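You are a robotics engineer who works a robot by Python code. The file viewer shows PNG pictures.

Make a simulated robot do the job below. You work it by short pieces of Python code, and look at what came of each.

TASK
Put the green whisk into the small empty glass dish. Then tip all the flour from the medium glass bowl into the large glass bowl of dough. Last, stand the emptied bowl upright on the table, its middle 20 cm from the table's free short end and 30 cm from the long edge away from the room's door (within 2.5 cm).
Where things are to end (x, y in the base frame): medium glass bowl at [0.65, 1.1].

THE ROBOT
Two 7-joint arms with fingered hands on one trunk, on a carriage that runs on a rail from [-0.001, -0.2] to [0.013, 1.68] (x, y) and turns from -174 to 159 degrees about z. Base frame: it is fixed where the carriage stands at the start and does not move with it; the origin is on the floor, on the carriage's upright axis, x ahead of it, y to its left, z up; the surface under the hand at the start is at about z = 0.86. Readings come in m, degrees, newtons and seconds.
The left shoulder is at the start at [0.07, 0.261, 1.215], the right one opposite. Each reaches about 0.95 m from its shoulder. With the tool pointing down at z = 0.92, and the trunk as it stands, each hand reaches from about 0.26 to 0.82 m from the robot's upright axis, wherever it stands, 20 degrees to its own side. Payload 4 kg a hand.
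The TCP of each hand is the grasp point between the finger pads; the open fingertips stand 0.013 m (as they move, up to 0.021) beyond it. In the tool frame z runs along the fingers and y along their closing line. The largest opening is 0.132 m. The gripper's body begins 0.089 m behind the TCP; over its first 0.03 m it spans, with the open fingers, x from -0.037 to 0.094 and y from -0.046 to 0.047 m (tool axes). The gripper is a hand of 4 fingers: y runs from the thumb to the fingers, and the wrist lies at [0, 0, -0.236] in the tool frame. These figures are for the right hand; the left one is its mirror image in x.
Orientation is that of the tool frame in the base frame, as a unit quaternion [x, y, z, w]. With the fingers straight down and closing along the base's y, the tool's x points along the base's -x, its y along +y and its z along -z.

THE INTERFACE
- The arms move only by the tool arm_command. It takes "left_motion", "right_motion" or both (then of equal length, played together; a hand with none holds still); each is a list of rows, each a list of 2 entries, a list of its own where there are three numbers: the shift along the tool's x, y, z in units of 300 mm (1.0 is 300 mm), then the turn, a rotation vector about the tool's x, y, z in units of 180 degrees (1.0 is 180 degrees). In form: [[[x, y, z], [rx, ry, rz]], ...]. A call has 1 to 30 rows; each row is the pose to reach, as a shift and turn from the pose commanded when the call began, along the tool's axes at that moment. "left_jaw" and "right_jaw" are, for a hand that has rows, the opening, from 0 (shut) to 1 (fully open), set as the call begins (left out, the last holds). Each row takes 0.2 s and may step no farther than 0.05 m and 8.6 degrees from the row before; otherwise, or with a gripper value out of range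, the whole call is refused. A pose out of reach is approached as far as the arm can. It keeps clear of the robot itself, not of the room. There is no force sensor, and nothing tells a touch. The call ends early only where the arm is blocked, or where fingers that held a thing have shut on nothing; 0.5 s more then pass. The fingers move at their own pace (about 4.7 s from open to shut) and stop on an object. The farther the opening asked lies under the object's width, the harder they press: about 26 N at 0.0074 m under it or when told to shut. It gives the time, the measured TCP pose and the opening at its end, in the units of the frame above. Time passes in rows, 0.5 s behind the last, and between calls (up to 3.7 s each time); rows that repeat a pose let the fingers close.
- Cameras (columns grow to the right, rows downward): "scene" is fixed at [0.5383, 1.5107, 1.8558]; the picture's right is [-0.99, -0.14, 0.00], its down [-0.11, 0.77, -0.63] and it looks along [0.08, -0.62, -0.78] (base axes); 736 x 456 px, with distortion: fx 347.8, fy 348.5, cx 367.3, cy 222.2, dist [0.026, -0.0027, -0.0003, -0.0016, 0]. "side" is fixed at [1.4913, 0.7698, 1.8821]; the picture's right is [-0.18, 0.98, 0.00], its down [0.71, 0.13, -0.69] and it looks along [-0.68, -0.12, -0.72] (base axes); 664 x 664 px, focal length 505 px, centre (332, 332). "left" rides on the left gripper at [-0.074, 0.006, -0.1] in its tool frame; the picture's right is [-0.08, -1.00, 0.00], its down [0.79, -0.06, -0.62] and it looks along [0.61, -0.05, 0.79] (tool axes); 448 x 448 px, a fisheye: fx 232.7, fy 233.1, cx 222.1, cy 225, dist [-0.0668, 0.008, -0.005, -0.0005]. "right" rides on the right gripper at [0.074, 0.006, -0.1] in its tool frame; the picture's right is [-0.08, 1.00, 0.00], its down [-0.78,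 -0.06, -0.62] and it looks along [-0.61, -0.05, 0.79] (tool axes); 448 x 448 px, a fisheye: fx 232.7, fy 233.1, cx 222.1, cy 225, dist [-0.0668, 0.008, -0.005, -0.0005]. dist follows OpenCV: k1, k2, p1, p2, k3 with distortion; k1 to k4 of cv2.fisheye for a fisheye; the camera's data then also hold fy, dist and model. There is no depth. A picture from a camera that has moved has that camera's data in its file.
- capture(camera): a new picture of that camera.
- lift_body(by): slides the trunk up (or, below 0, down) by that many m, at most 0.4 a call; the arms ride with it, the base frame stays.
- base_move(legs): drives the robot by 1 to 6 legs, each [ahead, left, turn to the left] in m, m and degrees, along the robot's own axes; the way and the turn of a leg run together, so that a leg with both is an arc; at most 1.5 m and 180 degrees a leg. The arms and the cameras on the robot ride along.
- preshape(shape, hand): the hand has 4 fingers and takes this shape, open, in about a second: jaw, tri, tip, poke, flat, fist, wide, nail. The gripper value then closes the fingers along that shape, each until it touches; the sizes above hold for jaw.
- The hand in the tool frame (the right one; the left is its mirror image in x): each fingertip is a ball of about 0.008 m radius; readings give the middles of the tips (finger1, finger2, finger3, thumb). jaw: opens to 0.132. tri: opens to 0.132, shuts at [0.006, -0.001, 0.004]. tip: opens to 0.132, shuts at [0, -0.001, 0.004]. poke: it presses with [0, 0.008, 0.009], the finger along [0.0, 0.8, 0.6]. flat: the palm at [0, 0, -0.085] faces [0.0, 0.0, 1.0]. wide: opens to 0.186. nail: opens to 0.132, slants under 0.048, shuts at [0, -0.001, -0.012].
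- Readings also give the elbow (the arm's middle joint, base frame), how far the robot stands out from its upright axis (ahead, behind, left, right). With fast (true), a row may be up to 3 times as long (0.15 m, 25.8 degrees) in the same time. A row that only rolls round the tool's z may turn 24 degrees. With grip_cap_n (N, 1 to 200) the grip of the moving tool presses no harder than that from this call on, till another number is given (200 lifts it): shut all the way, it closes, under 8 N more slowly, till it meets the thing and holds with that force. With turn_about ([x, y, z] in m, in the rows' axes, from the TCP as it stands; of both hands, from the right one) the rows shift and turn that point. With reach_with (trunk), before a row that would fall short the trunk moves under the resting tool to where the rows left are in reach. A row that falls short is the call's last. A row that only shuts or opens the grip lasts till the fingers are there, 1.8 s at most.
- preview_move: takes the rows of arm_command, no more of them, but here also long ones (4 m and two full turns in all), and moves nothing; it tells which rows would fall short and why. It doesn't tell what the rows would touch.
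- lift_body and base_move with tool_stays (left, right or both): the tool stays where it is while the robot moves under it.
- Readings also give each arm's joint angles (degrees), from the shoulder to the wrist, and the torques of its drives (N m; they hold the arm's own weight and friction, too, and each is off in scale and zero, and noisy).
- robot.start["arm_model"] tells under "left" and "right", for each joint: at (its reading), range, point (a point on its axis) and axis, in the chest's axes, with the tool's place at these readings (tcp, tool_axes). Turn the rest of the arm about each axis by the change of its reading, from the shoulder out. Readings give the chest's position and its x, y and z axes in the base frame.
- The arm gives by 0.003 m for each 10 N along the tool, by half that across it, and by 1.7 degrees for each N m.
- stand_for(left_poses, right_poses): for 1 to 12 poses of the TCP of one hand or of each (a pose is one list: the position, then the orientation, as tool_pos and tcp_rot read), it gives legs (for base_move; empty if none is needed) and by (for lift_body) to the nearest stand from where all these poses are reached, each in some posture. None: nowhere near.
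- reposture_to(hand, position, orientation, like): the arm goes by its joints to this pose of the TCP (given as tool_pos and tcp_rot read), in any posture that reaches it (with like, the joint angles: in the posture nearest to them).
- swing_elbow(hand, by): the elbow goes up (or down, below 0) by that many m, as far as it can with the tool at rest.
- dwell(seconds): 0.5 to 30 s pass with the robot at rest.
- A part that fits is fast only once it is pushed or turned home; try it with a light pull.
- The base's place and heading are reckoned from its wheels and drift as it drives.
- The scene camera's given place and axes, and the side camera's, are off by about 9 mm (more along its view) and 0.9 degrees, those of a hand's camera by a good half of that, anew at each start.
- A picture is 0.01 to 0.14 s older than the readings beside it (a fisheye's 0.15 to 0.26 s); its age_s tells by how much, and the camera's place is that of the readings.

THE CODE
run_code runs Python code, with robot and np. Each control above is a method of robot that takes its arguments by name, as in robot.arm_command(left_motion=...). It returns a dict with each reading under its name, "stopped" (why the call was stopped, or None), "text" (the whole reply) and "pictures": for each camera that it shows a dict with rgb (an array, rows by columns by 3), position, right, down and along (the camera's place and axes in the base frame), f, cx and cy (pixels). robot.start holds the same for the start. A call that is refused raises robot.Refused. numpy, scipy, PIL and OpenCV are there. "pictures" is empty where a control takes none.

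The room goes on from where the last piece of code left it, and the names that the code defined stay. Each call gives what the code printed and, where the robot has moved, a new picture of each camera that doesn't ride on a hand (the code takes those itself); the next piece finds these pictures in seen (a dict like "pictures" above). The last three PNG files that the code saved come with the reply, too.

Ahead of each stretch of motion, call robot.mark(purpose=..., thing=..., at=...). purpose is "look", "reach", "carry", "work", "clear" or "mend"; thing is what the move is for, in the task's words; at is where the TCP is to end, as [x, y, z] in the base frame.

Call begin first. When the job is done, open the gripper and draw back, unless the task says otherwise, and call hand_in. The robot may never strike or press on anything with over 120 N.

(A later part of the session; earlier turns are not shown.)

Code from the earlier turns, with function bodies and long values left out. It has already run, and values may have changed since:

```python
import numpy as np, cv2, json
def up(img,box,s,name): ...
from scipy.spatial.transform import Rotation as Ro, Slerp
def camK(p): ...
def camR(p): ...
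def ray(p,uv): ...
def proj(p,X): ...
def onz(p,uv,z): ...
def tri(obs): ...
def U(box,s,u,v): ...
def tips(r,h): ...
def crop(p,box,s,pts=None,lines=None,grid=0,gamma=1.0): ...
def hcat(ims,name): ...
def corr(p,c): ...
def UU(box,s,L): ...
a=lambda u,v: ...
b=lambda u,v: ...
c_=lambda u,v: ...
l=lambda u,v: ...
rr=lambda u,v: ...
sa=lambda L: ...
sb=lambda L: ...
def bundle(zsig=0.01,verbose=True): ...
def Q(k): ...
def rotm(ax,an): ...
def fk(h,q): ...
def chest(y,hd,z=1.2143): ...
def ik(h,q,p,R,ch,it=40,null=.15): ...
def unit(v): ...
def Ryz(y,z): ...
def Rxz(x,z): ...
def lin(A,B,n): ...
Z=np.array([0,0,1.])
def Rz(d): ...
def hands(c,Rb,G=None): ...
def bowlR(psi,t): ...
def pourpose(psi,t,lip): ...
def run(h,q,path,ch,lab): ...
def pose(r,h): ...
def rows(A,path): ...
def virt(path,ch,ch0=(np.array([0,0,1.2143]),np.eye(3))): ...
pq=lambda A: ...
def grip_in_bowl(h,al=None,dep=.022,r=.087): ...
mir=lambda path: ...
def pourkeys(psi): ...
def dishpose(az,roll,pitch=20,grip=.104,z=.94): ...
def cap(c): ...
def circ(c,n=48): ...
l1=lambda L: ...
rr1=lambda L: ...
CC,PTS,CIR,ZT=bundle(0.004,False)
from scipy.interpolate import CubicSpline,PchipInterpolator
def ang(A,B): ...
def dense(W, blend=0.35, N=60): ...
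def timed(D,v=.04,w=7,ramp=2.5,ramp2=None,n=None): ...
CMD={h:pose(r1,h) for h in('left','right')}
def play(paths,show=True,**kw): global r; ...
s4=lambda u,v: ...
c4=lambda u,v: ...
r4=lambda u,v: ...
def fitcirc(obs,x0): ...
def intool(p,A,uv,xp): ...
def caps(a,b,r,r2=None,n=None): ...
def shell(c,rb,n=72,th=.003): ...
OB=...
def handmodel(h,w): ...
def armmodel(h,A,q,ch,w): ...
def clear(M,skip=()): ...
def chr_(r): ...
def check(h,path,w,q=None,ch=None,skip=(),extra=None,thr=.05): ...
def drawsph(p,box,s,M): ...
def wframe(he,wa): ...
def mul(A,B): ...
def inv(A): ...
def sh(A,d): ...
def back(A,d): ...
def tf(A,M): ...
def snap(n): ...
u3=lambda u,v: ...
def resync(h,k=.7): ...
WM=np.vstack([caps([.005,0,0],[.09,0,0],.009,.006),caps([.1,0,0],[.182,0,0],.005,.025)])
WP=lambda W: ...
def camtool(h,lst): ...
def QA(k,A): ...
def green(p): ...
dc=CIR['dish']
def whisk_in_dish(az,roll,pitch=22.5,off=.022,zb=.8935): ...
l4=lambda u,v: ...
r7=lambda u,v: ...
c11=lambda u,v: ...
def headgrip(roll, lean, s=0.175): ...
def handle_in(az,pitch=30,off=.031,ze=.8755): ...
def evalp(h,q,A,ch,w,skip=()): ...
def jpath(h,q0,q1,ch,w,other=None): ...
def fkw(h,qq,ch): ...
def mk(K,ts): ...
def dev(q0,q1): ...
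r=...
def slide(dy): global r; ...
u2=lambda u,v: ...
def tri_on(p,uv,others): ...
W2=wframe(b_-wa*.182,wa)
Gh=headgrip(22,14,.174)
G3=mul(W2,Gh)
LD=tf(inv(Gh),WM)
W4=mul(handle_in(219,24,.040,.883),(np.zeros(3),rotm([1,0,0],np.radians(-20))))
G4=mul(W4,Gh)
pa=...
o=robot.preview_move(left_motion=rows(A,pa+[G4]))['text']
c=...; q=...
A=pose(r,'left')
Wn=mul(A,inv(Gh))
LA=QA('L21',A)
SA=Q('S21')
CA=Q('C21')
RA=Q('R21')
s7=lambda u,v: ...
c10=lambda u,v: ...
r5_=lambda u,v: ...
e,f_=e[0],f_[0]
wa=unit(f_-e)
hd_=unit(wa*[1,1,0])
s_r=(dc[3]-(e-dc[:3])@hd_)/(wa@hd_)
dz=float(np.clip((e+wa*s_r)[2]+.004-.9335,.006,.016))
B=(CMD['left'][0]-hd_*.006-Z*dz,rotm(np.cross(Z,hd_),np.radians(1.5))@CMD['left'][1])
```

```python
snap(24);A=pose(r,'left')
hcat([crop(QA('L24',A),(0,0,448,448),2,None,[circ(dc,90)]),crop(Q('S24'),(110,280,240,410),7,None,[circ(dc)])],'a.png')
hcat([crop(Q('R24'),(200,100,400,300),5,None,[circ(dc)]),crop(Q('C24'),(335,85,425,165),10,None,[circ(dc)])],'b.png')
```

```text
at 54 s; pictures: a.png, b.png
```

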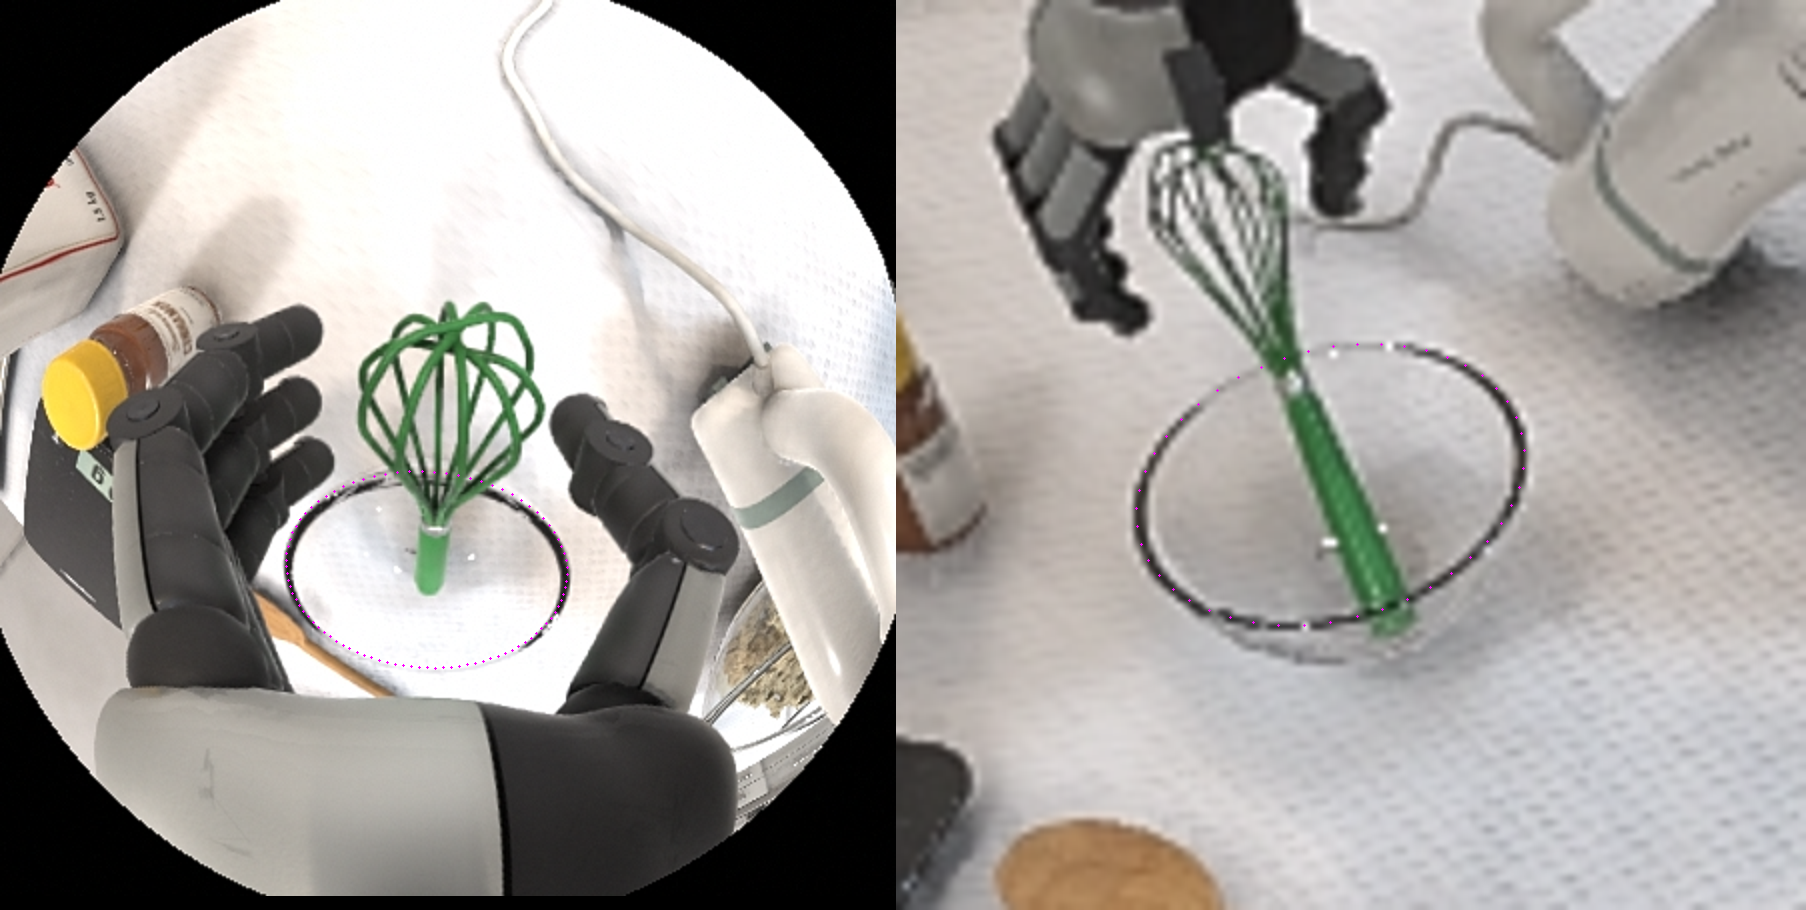

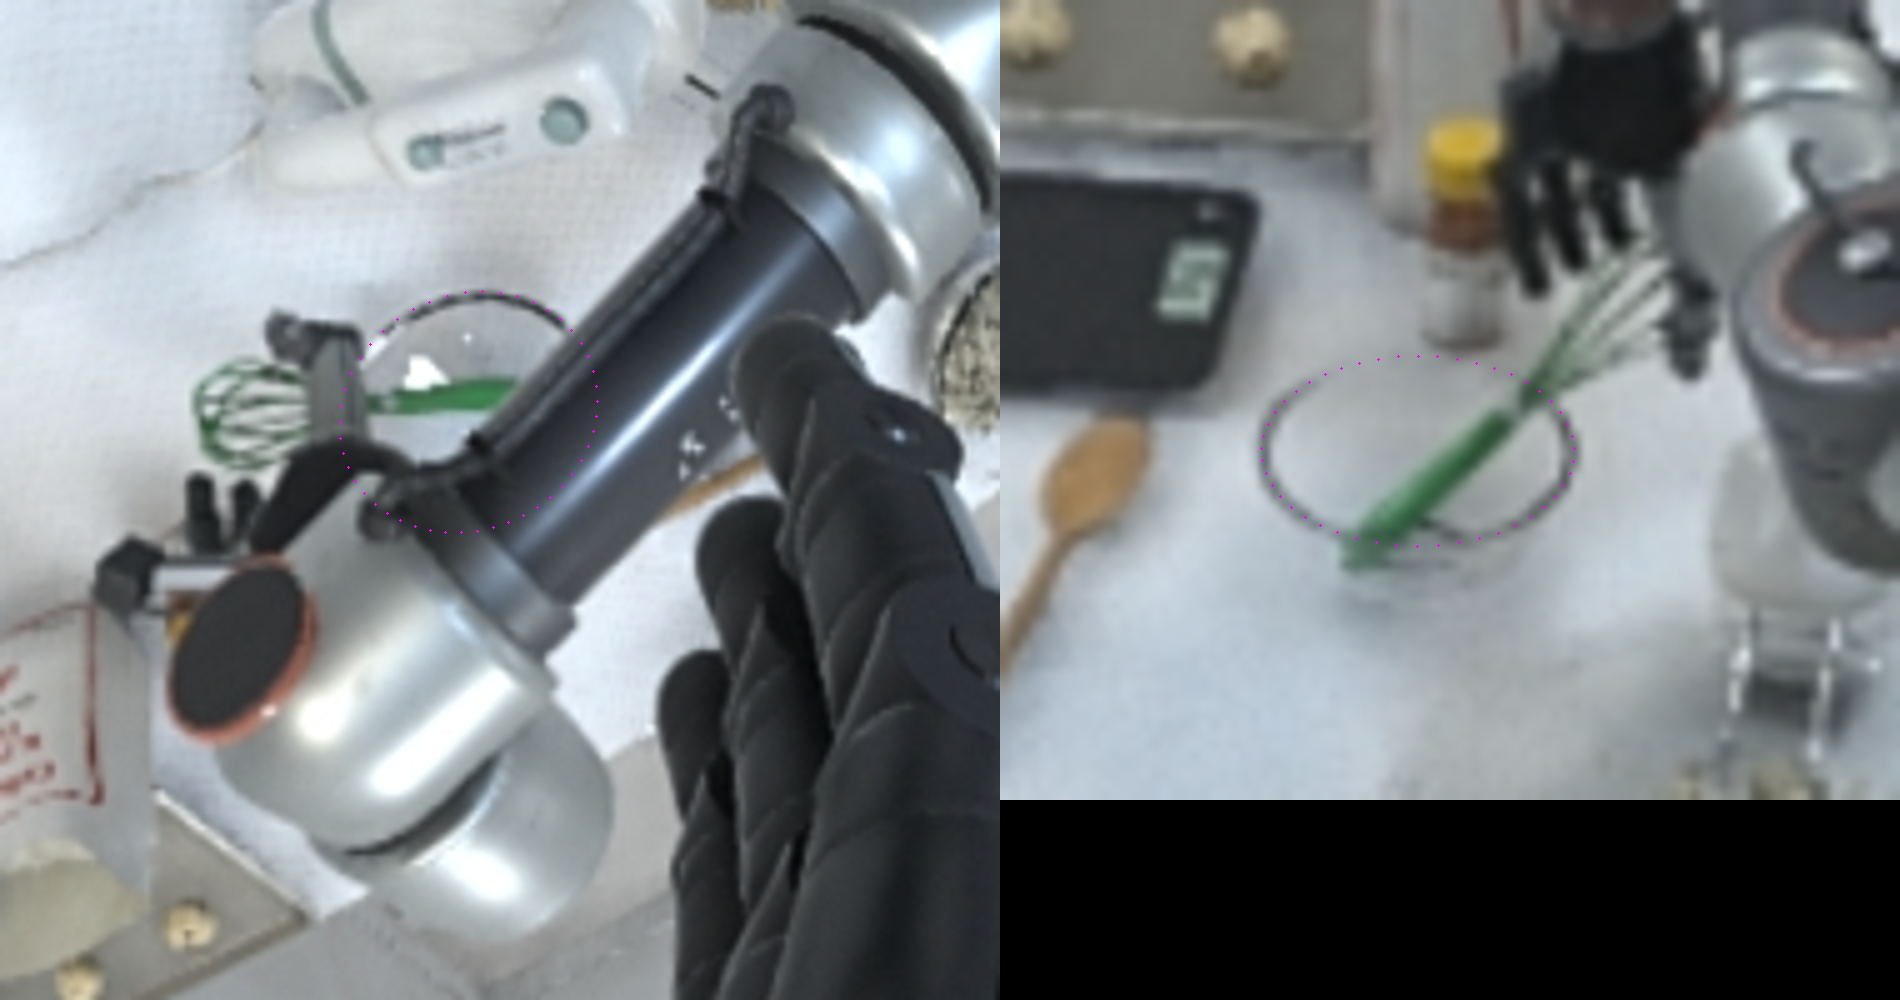

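```python
OB['whisk']=tf(handle_in(218,29,.035,.877),WM)
mc=CIR['med']
def mprof(P,n=120): return [circ([mc[0],mc[1],mc[2]-d,rr_],n) for d,rr_ in P]
PR=[(0,.101),(.012,.092),(.025,.087),(.04,.079),(.055,.068),(.068,.054),(.078,.036)]
hcat([crop(Q('L5'),(118,255,180,340),11,None,None,gamma=1.5),crop(Q('L5'),(118,255,180,340),11,None,mprof(PR),gamma=1.5)],'a.png')
hcat([crop(Q('L11'),(0,245,80,375),8,None,None,gamma=1.5),crop(Q('L11'),(0,245,80,375),8,None,mprof(PR),gamma=1.5)],'b.png')
hcat([crop(Q('S1'),(345,290,432,362),11,None,mprof(PR,60),gamma=1.5),crop(Q('C1'),(372,196,446,258),12,None,mprof(PR,60),gamma=1.5)],'c.png')
```

```text
at 54 s; pictures: a.png, b.png, c.png
```

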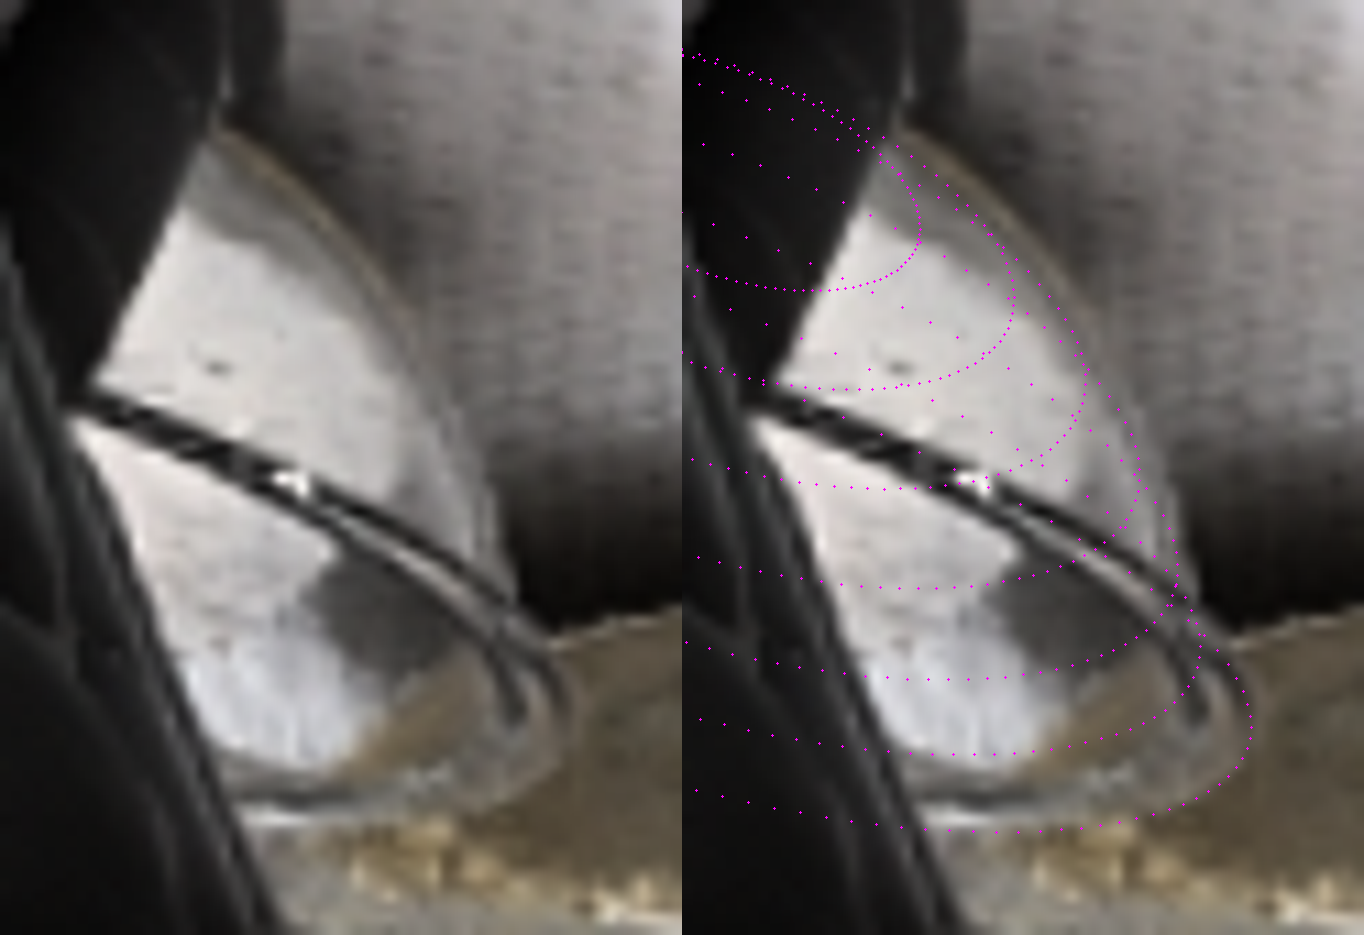

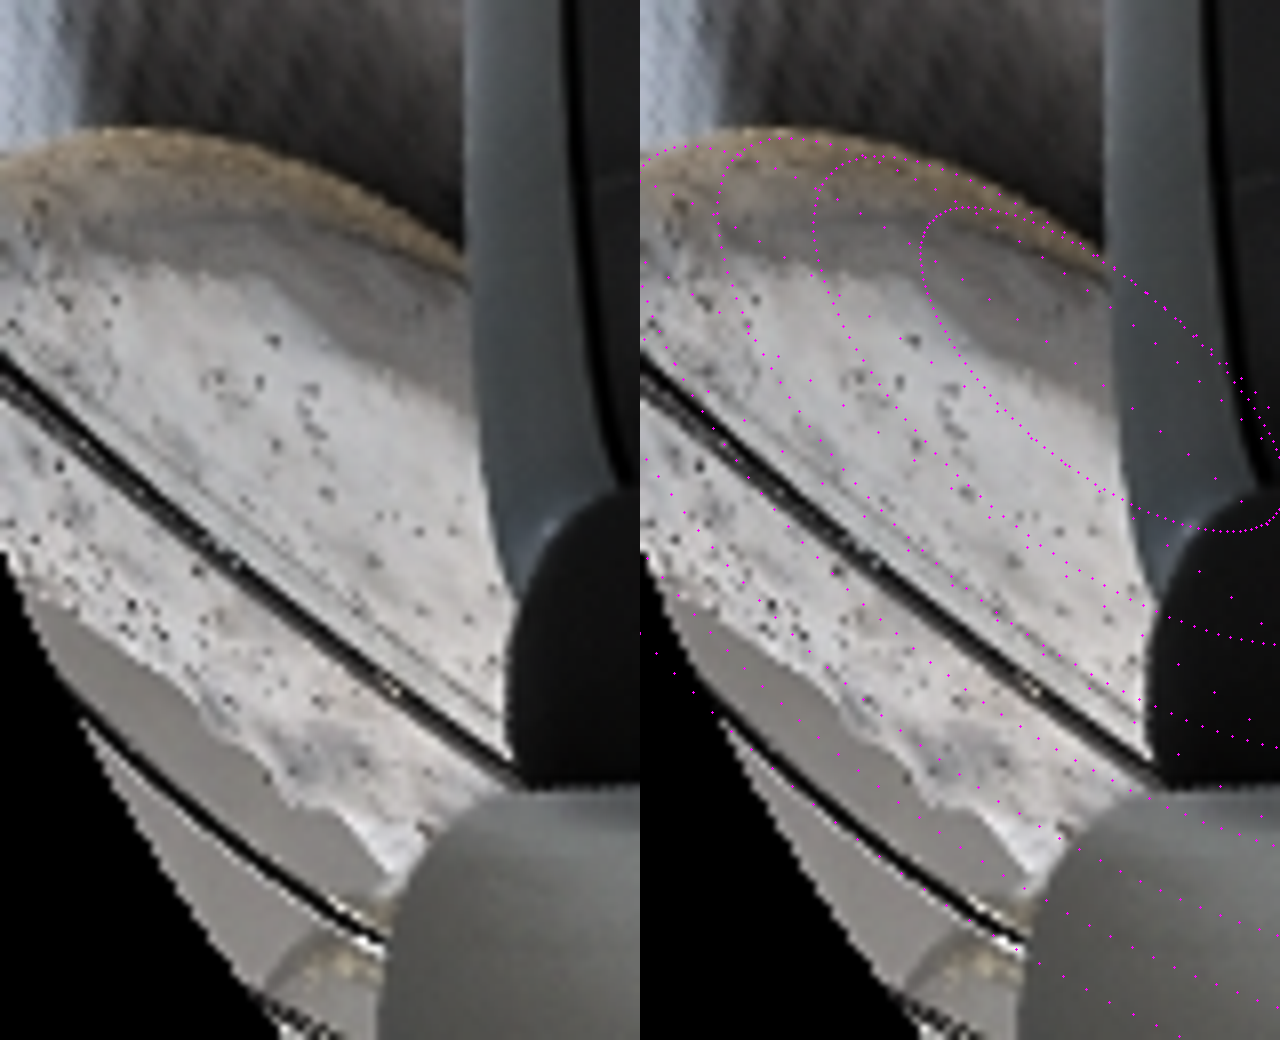

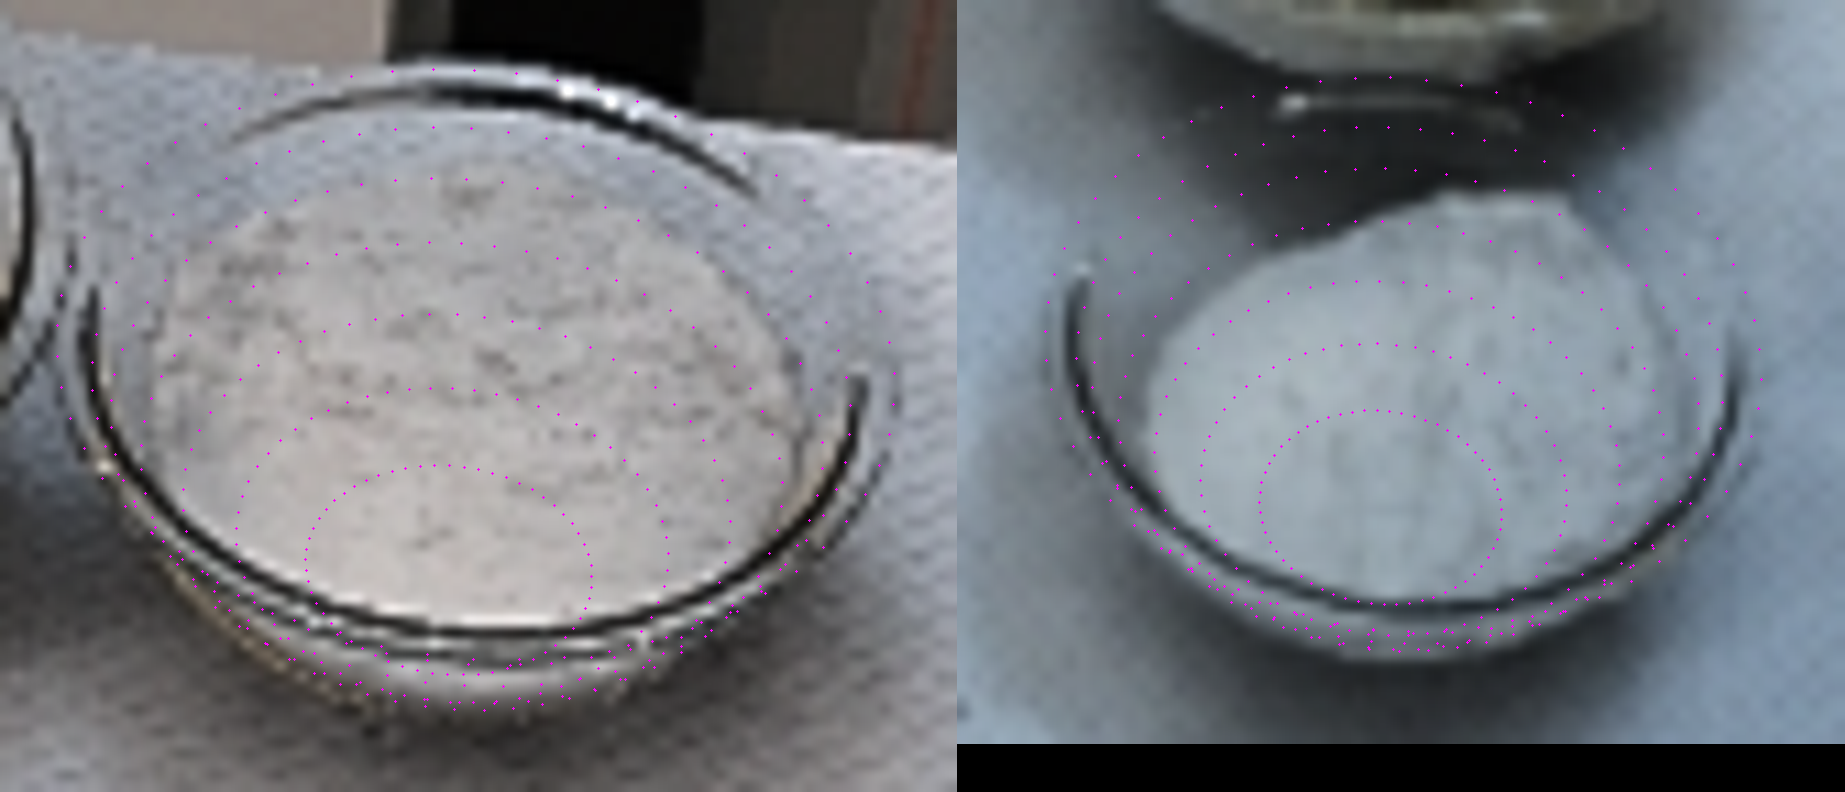

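```python
PRO=np.array([(0,.0985),(0,.0935),(.006,.092),(.012,.0905),(.019,.0885),(.025,.0865),(.033,.083),(.04,.0795),(.048,.075),(.055,.069),(.062,.062),(.067,.055),(.072,.047),(.076,.037)])
BM=np.vstack([np.c_[circ([0,0,-d,rr_],70),np.full(70,.003)] for d,rr_ in PRO])
c0=np.array([.5294,.7479,.9385]);OB['med']=tf((c0,np.eye(3)),BM)
psi=-40;AL={'left':20,'right':20}
GB={h:grip_in_bowl(h,20,.0205,.088) for h in('left','right')}
fdir=Rz(psi)[:,0];adir=Rz(psi)[:,1]
KEY=np.array([ # tilt, lip along f, lip along a, lip z
 [0,-.175,.085,1.085],[12,-.085,.05,1.082],[30,-.025,.035,1.068],[50,0.0,.028,1.045],[75,.010,.022,1.025],[95,.014,.02,1.025],[115,.014,.02,1.045],[135,.014,.02,1.06]])
ksp=PchipInterpolator(KEY[:,0],KEY[:,1:])
def ppose(t):
    o=ksp(t);return pourpose(psi,t,np.array([.548,.5098,o[2]])+fdir*o[0]+adir*o[1])
B0=(c0,bowlR(psi,0));H0=hands(*B0,GB)
ch=chest(.85,-37.3,1.215)
PPath=timed(dense([B0,sh(B0,[-.005,.01,.14]),ppose(0)]),v=.03)+[ppose(t) for t in range(5,136,5)]
print(len(PPath))
for h in('left','right'):
    q=ik(h,np.radians([80,30,-90,105,80,-70,0]),*back(H0[h],.08),ch,it=80)[0]
    q=check(h,lin(back(H0[h],.08),H0[h],8),.036,q,ch,thr=.07)
    q=check(h,PPath,0,q,ch) if 0 else check(h,[mul(B,GB[h]) for B in PPath],.004,q,ch,skip=('med',),thr=.07)
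for i,B in enumerate(PPath):
    if i%2==0:
        c=clear(tf(B,BM),('med','oil','dish','jar','scoop','nuts','bag'));print(i,B[0].round(3),{k:round(float(v),3) for k,v in c.items() if v<.06})
```

```text
38
left ikerr 0.0000 margin 20 [ 73.  72. -80. 124.  96. -73. -43.] {('hand', 'med'): (0.0107, 5), ('hand', 'table'): (0.0412, 7)}
left ikerr 0.0000 margin 18 [  30.   45.  -49.  104. -114.  -42.   52.] {('hand', 'table'): (0.0549, 0), ('hand', 'big'): (0.0339, 37), ('arm', 'table'): (0.0311, 34)}
right ikerr 0.0000 margin 30 [ 82.   7. -94. 108.  75. -68.  15.] {('hand', 'big'): (0.0137, 6), ('hand', 'med'): (0.0107, 5), ('hand', 'table'): (0.0412, 7)}
right ikerr 0.0000 margin 29 [ 59.  27. -94.  98. -83. -72.  19.] {('hand', 'table'): (0.0549, 0), ('hand', 'big'): (0.0146, 0), ('hand', 'mixer'): (0.0367, 15), ('arm', 'big'): (0.039, 37), ('arm', 'table'): (0.0338, 37)}
0 [0.529 0.748 0.947] {'table': 0.009, 'big': 0.001}
2 [0.527 0.752 0.996] {'table': 0.058, 'big': 0.015}
4 [0.526 0.752 1.055] {'big': 0.048}
6 [0.533 0.705 1.081] {'big': 0.043}
8 [0.542 0.646 1.084] {'big': 0.042}
10 [0.545 0.623 1.085] {'big': 0.043}
12 [0.584 0.549 1.1  ] {'mixer': 0.056}
14 [0.607 0.514 1.111] {'mixer': 0.04}
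16 [0.618 0.497 1.118] {'mixer': 0.036}
18 [0.619 0.49  1.121] {'mixer': 0.035}
20 [0.615 0.49  1.122] {'mixer': 0.033}
22 [0.606 0.494 1.121] {'mixer': 0.031}
24 [0.595 0.5   1.12 ] {'mixer': 0.031}
26 [0.584 0.508 1.123] {'mixer': 0.035}
28 [0.571 0.517 1.125] {'mixer': 0.039}
30 [0.558 0.527 1.126] {'mixer': 0.046}
32 [0.545 0.538 1.133] {'mixer': 0.056}
34 [0.533 0.548 1.136] {}
36 [0.522 0.557 1.133] {}
at 54 s; pictures: none, as the robot has not moved
```

```python
def liftpath(B0):
    return dense([B0,sh(B0,[-.002,.022,.014]),sh(B0,[-.004,.03,.15]),ppose(0)],blend=[.2,.4])
PPath=timed(liftpath(B0),v=.03)+[ppose(t) for t in range(5,136,5)]
for by,cz in[(.82,1.215),(.85,1.29),(.8,1.29)]:
    ch=chest(by,-37.3,cz);print(by,cz)
    for h in('left','right'):
        q=ik(h,np.radians([80,30,-90,105,80,-70,0]),*H0[h],ch,it=80)[0]
        q=check(h,[mul(B,GB[h]) for B in PPath],.004,q,ch,skip=('med',),thr=.09)
ch=chr_(r);DY=.275;dsl=np.array([.00745*DY,DY,0])
for h in CMD: resync(h,.6)
PREB={'left':sh(back(H0['left'],.07),[.0,0,.13]),'right':sh(back(H0['right'],.07),[-.005,0,.17])}
A=CMD['left'];TL_=sh(PREB['left'],-dsl);mid=lin(A,TL_,10)
DL=dense([A,back(A,.075),(np.array([.71,.27,1.10]),mid[2][1]),(np.array([.70,.45,1.12]),mid[6][1]),TL_],blend=[.3,.5,.5])
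pl=timed(DL,v=.042,w=8,ramp=3)
pr=timed(dense([CMD['right'],sh(PREB['right'],-dsl)]),n=len(pl),ramp=6)
print(len(pl));ql=check('left',pl,.068,thr=.08);qr=check('right',pr,.1,thr=.1)
print(robot.preview_move(left_motion=rows(CMD['left'],pl),right_motion=rows(CMD['right'],pr))['text'])
def mutual(pl,pr,ch,wl,wr):
    ql=np.radians(r['left_joint angles']);qr=np.radians(r['right_joint angles']);o=[]
    for A,B in zip(pl,pr):
        ql=ik('left',ql,*A,ch,it=12,null=.03)[0];qr=ik('right',qr,*B,ch,it=12,null=.03)[0]
        M=np.vstack(armmodel('left',A,ql,ch,wl));N=np.vstack(armmodel('right',B,qr,ch,wr))
        o.append((np.linalg.norm(M[:,None,:3]-N[None,:,:3],axis=2)-M[:,3:]-N[None,:,3]).min())
    return np.round(o,3)
print(mutual(pl,pr,ch,.07,.13))
```

```text
0.82 1.215
left ikerr 0.0000 margin 15 [  24.   48.  -43.  107. -117.  -41.   55.] {('hand', 'table'): (0.0508, 0), ('hand', 'big'): (0.0339, 39), ('arm', 'table'): (0.0258, 35)}
right ikerr 0.0000 margin 23 [ 61.  24. -98.  99. -81. -76.  15.] {('hand', 'table'): (0.0508, 0), ('hand', 'big'): (0.0193, 0), ('hand', 'mixer'): (0.0367, 17), ('arm', 'big'): (0.0364, 39), ('arm', 'table'): (0.0317, 39)}
0.85 1.29
left ikerr 0.0000 margin 17 [  25.   42.  -48.   95. -126.  -48.   60.] {('hand', 'table'): (0.0508, 0), ('hand', 'big'): (0.0339, 39), ('arm', 'table'): (0.0399, 33)}
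right ikerr 0.0000 margin 27 [ 51.  25. -91.  88. -93. -72.  26.] {('hand', 'table'): (0.0508, 0), ('hand', 'big'): (0.0193, 0), ('hand', 'mixer'): (0.0367, 17), ('arm', 'big'): (0.0447, 39), ('arm', 'table'): (0.0386, 39)}
0.8 1.29
left ikerr 0.0000 margin 14 [ -1.  -9.   6. 101. -48.  46. -52.] {('hand', 'table'): (0.0508, 0), ('hand', 'big'): (0.0339, 39), ('arm', 'table'): (-0.0138, 34), ('arm', 'big'): (0.0411, 39)}
right ikerr 0.0000 margin 21 [ 53.  20. -97.  90. -89. -77.  20.] {('hand', 'table'): (0.0508, 0), ('hand', 'big'): (0.0193, 0), ('hand', 'mixer'): (0.0367, 17), ('arm', 'big'): (0.0398, 39), ('arm', 'table'): (0.0345, 39)}
16
left ikerr 0.0000 margin 16 [ 93.  77. -68. 120. 118. -96. -43.] {('hand', 'mixer'): (0.0474, 0), ('hand', 'dish'): (0.038, 0), ('hand', 'jar'): (0.0637, 0), ('hand', 'whisk'): (0.0089, 0), ('arm', 'mixer'): (0.0377, 0)}
right ikerr 0.0000 margin 2 [110.   7. -84. 107. 107. -73.  15.] {}
every row is in reach
left fingertips at the last pose, as now bent (base frame): [[0.556, 0.542, 1.127], [0.574, 0.527, 1.127], [0.592, 0.513, 1.127], [0.627, 0.59, 1.098]]
right fingertips at the last pose, as now bent (base frame): [[0.478, 0.456, 1.179], [0.496, 0.441, 1.179], [0.513, 0.426, 1.179], [0.405, 0.333, 1.129]]
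[0.09  0.07  0.045 0.045 0.062 0.079 0.097 0.105 0.105 0.113 0.126 0.118 0.105 0.104 0.104 0.104]
at 54 s; pictures: scene, side
```

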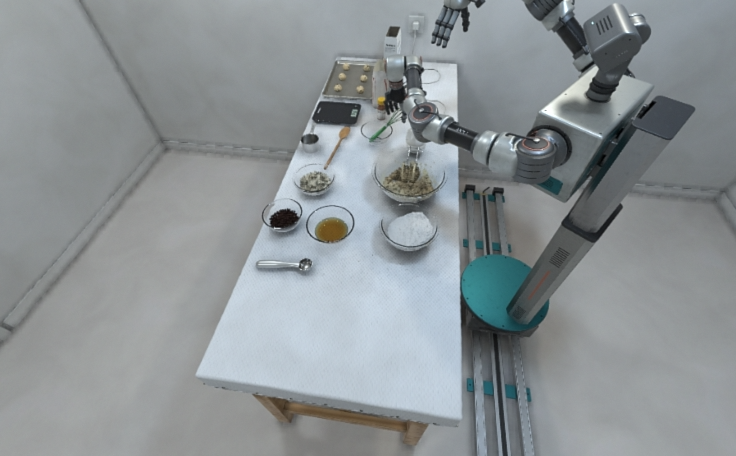

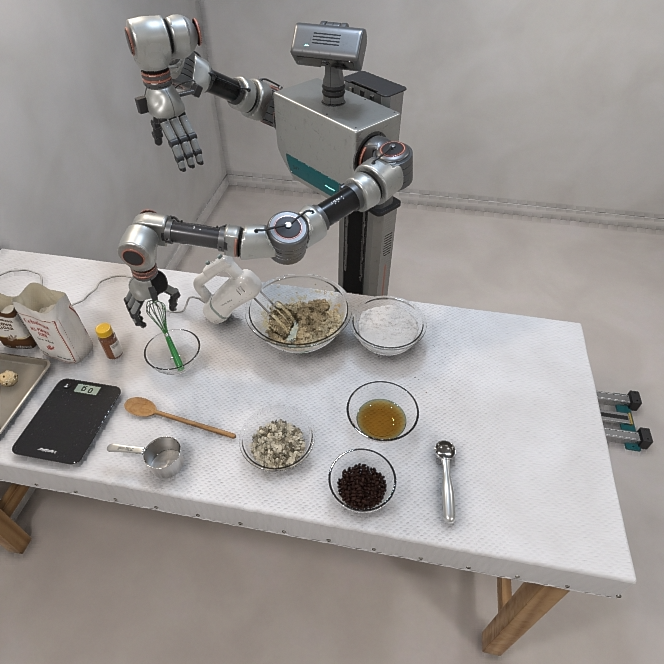

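```python
def setpsi(p):
    global psi,fdir,adir
    psi=p;fdir=Rz(psi)[:,0];adir=Rz(psi)[:,1]
B0=(c0,bowlR(-42,0))
for by,ps,aL,aR in[(.82,-32,15,18),(.86,-32,15,18),(.86,-36,14,18),(.82,-28,15,18)]:
    setpsi(ps);GB={'left':grip_in_bowl('left',aL,.0205,.088),'right':grip_in_bowl('right',aR,.0205,.088)};H0=hands(*B0,GB)
    PPath=timed(liftpath(B0),v=.04)+[ppose(t) for t in range(5,136,5)];ch=chest(by,-37.3,1.215);print(by,ps,aL)
    for h in('left','right'):
        for nl in(0,.1):
            q=ik(h,np.radians([80,77,-68,120,110,-80,-43] if h=='left' else [85,7,-90,107,80,-73,15]),*H0[h],ch,it=20,null=0)[0];o=[]
            for B in PPath:
                q,e,m,P=ik(h,q,*mul(B,GB[h]),ch,it=12,null=nl);o.append((abs(np.degrees(q[5])),P[3][2],m))
            print('   ',h,nl,np.min(o,0).round(2),np.degrees(q).round())
    c=[min(clear(tf(mul(B,GB['right']),handmodel('right',.004)),('med','oil','dish','jar','scoop','nuts','bag','big'))['mixer'],9) for B in PPath]
    c2=[clear(tf(B,BM),('med','oil','dish','jar','scoop','nuts','bag','big'))['mixer'] for B in PPath];print('    mixer',min(c),min(c2))
```

```text
0.82 -32 15
    left 0 [62.48  1.04 14.35] [ 48.  51. -82. 110. -90. -71.  28.]
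    left 0.1 [62.59  1.03 14.35] [ 44.  50. -77. 110. -92. -68.  28.]
    right 0 [63.81  1.06 22.12] [ 64.  26. -99.  97. -83. -73.  26.]
    right 0.1 [60.    1.01 22.2 ] [ 54.  27. -87.  97. -90. -64.  25.]
    mixer 0.039828028136698966 0.03482291052952929
0.86 -32 15
    left 0 [64.73  1.05 16.52] [ 54.  45. -88. 105. -87. -73.  27.]
    left 0.1 [64.1   1.03 16.52] [ 48.  44. -80. 105. -89. -69.  26.]
    right 0 [55.32  1.04 27.09] [ 58.  31. -89.  95. -89. -64.  31.]
    right 0.1 [51.64  1.01 27.14] [ 51.  30. -80.  95. -94. -58.  31.]
    mixer 0.039828028136698966 0.03482291052952929
0.86 -36 14
    left 0 [57.02  1.03 16.19] [ 48.  45. -79. 103. -92. -66.  32.]
    left 0.1 [57.16  1.02 16.19] [ 46.  45. -76. 103. -93. -64.  32.]
    right 0 [63.66  1.06 27.09] [  65.   29. -100.   96.  -81.  -75.   26.]
    right 0.1 [61.49  1.02 27.14] [ 55.  29. -86.  96. -88. -65.  25.]
    mixer 0.03844048723648293 0.03280285690370693
0.82 -28 15
    left 0 [71.58  1.06 13.72] [ 55.  49. -92. 111. -85. -80.  22.]
    left 0.1 [70.72  1.03 13.72] [ 47.  49. -82. 111. -88. -74.  22.]
    right 0 [53.14  1.02 22.12] [ 56.  28. -87.  96. -92. -62.  32.]
    right 0.1 [49.64  1.   22.2 ] [ 51.  28. -80.  96. -96. -57.  32.]
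    mixer 0.0416832515136183 0.0360164915333254
at 54 s; pictures: none, as the robot has not moved
```

```python
setpsi(-32);GB={'left':grip_in_bowl('left',15,.0205,.088),'right':grip_in_bowl('right',18,.0205,.088)};H0=hands(*B0,GB)
ch=chr_(r);DY=.305;dsl=np.array([.00745*DY,DY,0])
PREB={'left':sh(back(H0['left'],.07),[.0,0,.10]),'right':sh(back(H0['right'],.07),[-.01,0,.17])}
A=CMD['left'];TL_=sh(PREB['left'],-dsl);mid=lin(A,TL_,10)
DL=dense([A,sh(back(A,.07),Rz(39)[:,0]*.018),(np.array([.72,.27,1.09]),mid[2][1]),(np.array([.70,.44,1.10]),mid[6][1]),TL_],blend=[.3,.5,.5])
pl=timed(DL,v=.042,w=8,ramp=3)
pr=timed(dense([CMD['right'],sh(PREB['right'],-dsl)]),n=len(pl),ramp=6)
print(len(pl));ql=check('left',pl,.07,thr=.08);qr=check('right',pr,.1,thr=.1);print(mutual(pl,pr,ch,.07,.13))
o=robot.preview_move(left_motion=rows(CMD['left'],pl),right_motion=rows(CMD['right'],pr))['text'];assert o.startswith('every'),o
for h,pp,w in(('left',pl[3:],.07),('right',pr,.1)):
    c=min(min(clear(tf(B,handmodel(h,w))).values()) for B in pp);print(h,c);assert c>.02
robot.mark(purpose='reach',thing='medium glass bowl of flour',at=H0['left'][0].tolist())
play({'left':pl,'right':pr},right_jaw=0.29)
M=np.vstack([m for h in CMD for m in armmodel(h,pose(r,h),np.radians(r[h+'_joint angles']),chr_(r),r[h+'_grip_width'])])
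c=[min(clear(M+[0,dy,0,0]).values()) for dy in np.linspace(0,DY,10)];print(np.round(c,3))
if min(c)>.03 and r['stopped'] is None: slide(DY)
snap(25)
hcat([crop(QA('L25',CMD['left']),(0,0,448,448),2,None,[circ(CIR[k],90) for k in('med','big')]),crop(QA('R25',CMD['right']),(0,0,448,448),2,None,[circ(CIR[k],90) for k in('med','big')])],'a.png')
```

```text
16
left ikerr 0.0000 margin 16 [ 93.  71. -73. 122. 111. -95. -40.] {('hand', 'mixer'): (0.0481, 0), ('hand', 'dish'): (0.0363, 0), ('hand', 'jar'): (0.0626, 0), ('hand', 'whisk'): (0.0103, 0), ('arm', 'mixer'): (0.0374, 0)}
right ikerr 0.0000 margin 2 [111.   9. -84. 107. 108. -75.  15.] {('hand', 'mixer'): (0.0928, 15)}
[0.091 0.075 0.055 0.055 0.07  0.089 0.104 0.116 0.113 0.118 0.127 0.125 0.109 0.103 0.1   0.099]
left 0.059200113983495777
right 0.09284084419071587
left n 16 pos [0.6016 0.5224 1.0914] err [0.0033 0.0005 0.0012] 0.49 grip 0.0691 q [77.3, 68.6, -54.2, 121.4, 109.0, -100.9, -38.5] elbow [0.5496, 0.8778, 1.1983] tau [15.8, 2.82, 7.85, -1.01, -0.55, 0.23, 0.06]
right n 16 pos [0.4423 0.3606 1.1613] err [-0.0012 -0.0005  0.0021] 0.17 grip 0.0386 q [115.0, 9.4, -87.5, 107.1, 111.6, -71.5, 13.4] elbow [0.1515, 0.062, 1.3721] tau [24.72, 2.13, 7.48, -2.34, -0.65, 0.28, 0.05]
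t 57.2 stopped None chest [0.0044, 0.5418, 1.2156] ["left joints allow a turn about the tool's z of", "right joints allow a turn about the tool's z of"]
[0.082 0.102 0.104 0.107 0.118 0.125 0.125 0.126 0.128 0.134]
None [0.0032, 0.8459, -37.4] [0.0067, 0.8426, 1.2145] [0.6038, 0.8267, 1.0904] [0.4462, 0.6634, 1.1596]
at 59 s; pictures: scene, side, a.png
```

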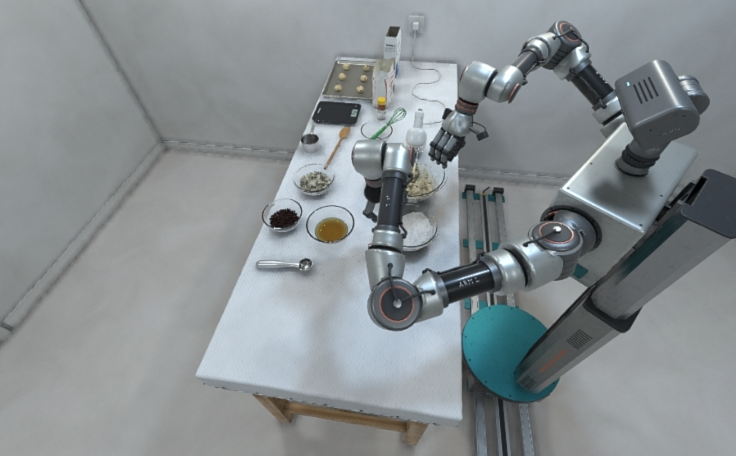

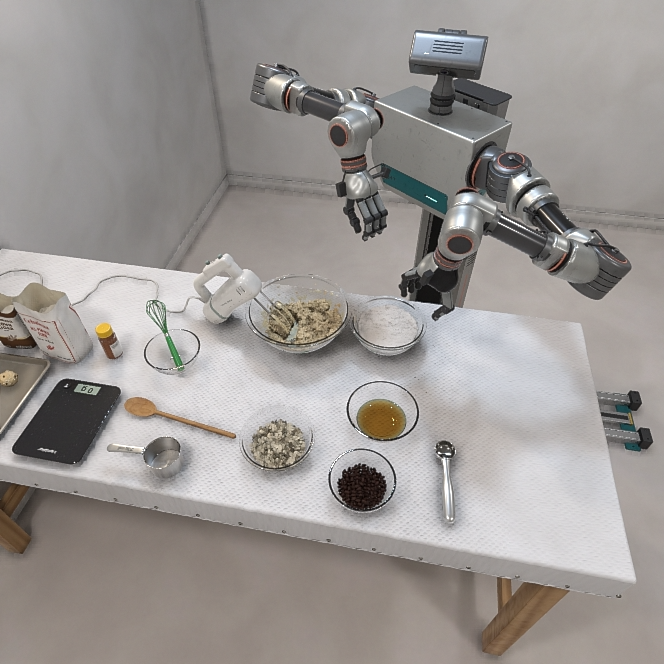

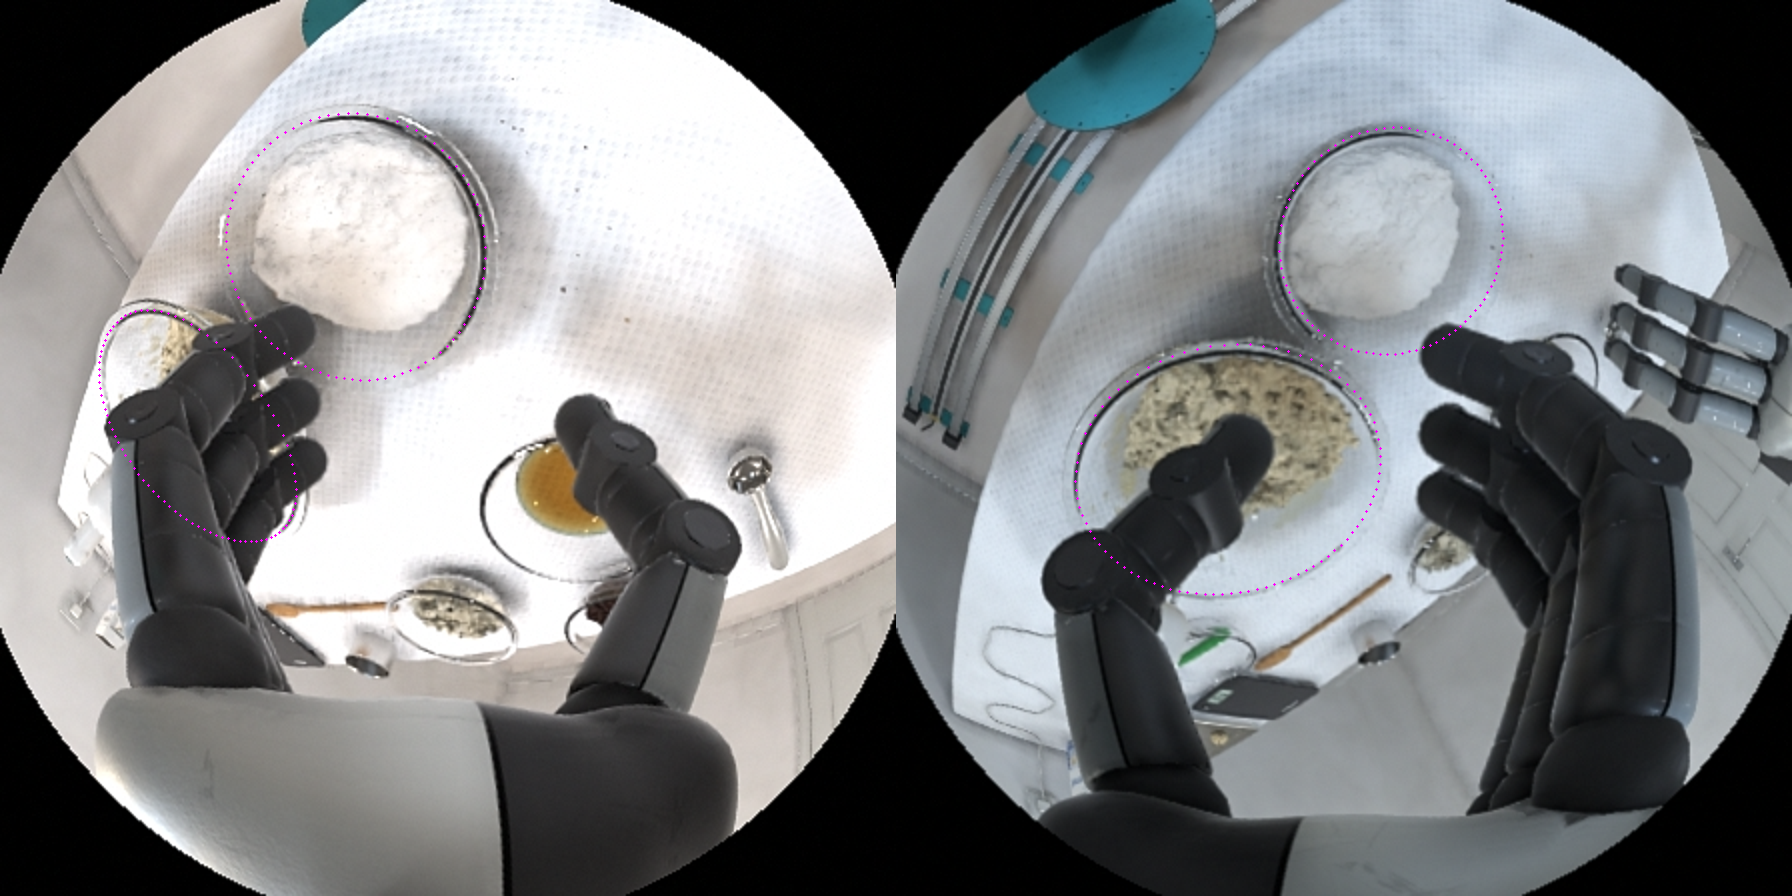

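```python
offs=np.array([.002,-.002,0])
T={h:sh(back(H0[h],.055),offs) for h in CMD}
pr=timed(dense([CMD['right'],T['right']]),v=.035,ramp=2.5,ramp2=3);pl=timed(dense([CMD['left'],T['left']]),n=len(pr),ramp=2.5,ramp2=3)
check('left',pl,.05,thr=.07);check('right',pr,.04,thr=.07)
robot.mark(purpose='reach',thing='medium glass bowl of flour',at=H0['right'][0].tolist())
play({'left':pl,'right':pr},left_jaw=0.29)
for h in CMD: print(Ro.from_matrix(pose(r,h)[1]@CMD[h][1].T).as_rotvec(degrees=True));resync(h,.6)
snap(26)
hcat([crop(QA(k+'26',CMD[h]),(0,0,448,330),2,None,[circ(CIR[k],90) for k in('med','medout','bigout')]) for k,h in(('L','left'),('R','right'))],'a.png')
```

```text
left ikerr 0.0000 margin 15 [ 71.  71. -68. 125.  98. -86. -43.] {('hand', 'med'): (0.0319, 7)}
right ikerr 0.0000 margin 30 [ 96.   7. -99. 111.  87. -63.  20.] {('hand', 'big'): (0.0229, 7), ('hand', 'med'): (0.0298, 7)}
left n 8 pos [0.5986 0.8246 0.9741] err [-0.0013  0.0026 -0.0016] 0.31 grip 0.0386 q [64.4, 70.2, -60.1, 124.9, 96.1, -88.4, -42.2] elbow [0.5425, 1.1967, 1.1623] tau [15.17, 6.28, 8.53, 0.95, -0.69, 0.33, 0.05]
right n 8 pos [0.4594 0.6696 0.9773] err [-0.0014  0.0021  0.0024] 0.34 grip 0.0386 q [101.6, 6.3, -104.0, 111.0, 90.6, -57.1, 19.5] elbow [0.1892, 0.363, 1.2808] tau [25.49, 1.74, 7.41, -0.44, -0.74, 0.38, 0.11]
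t 61.4 stopped None chest [0.0062, 0.8439, 1.2136] ["left joints allow a turn about the tool's z of", "right joints allow a turn about the tool's z of"]
[ 0.0012 -0.2439 -0.1841]
[0.0511 0.1927 0.2779]
at 61 s; pictures: scene, side, a.png
```

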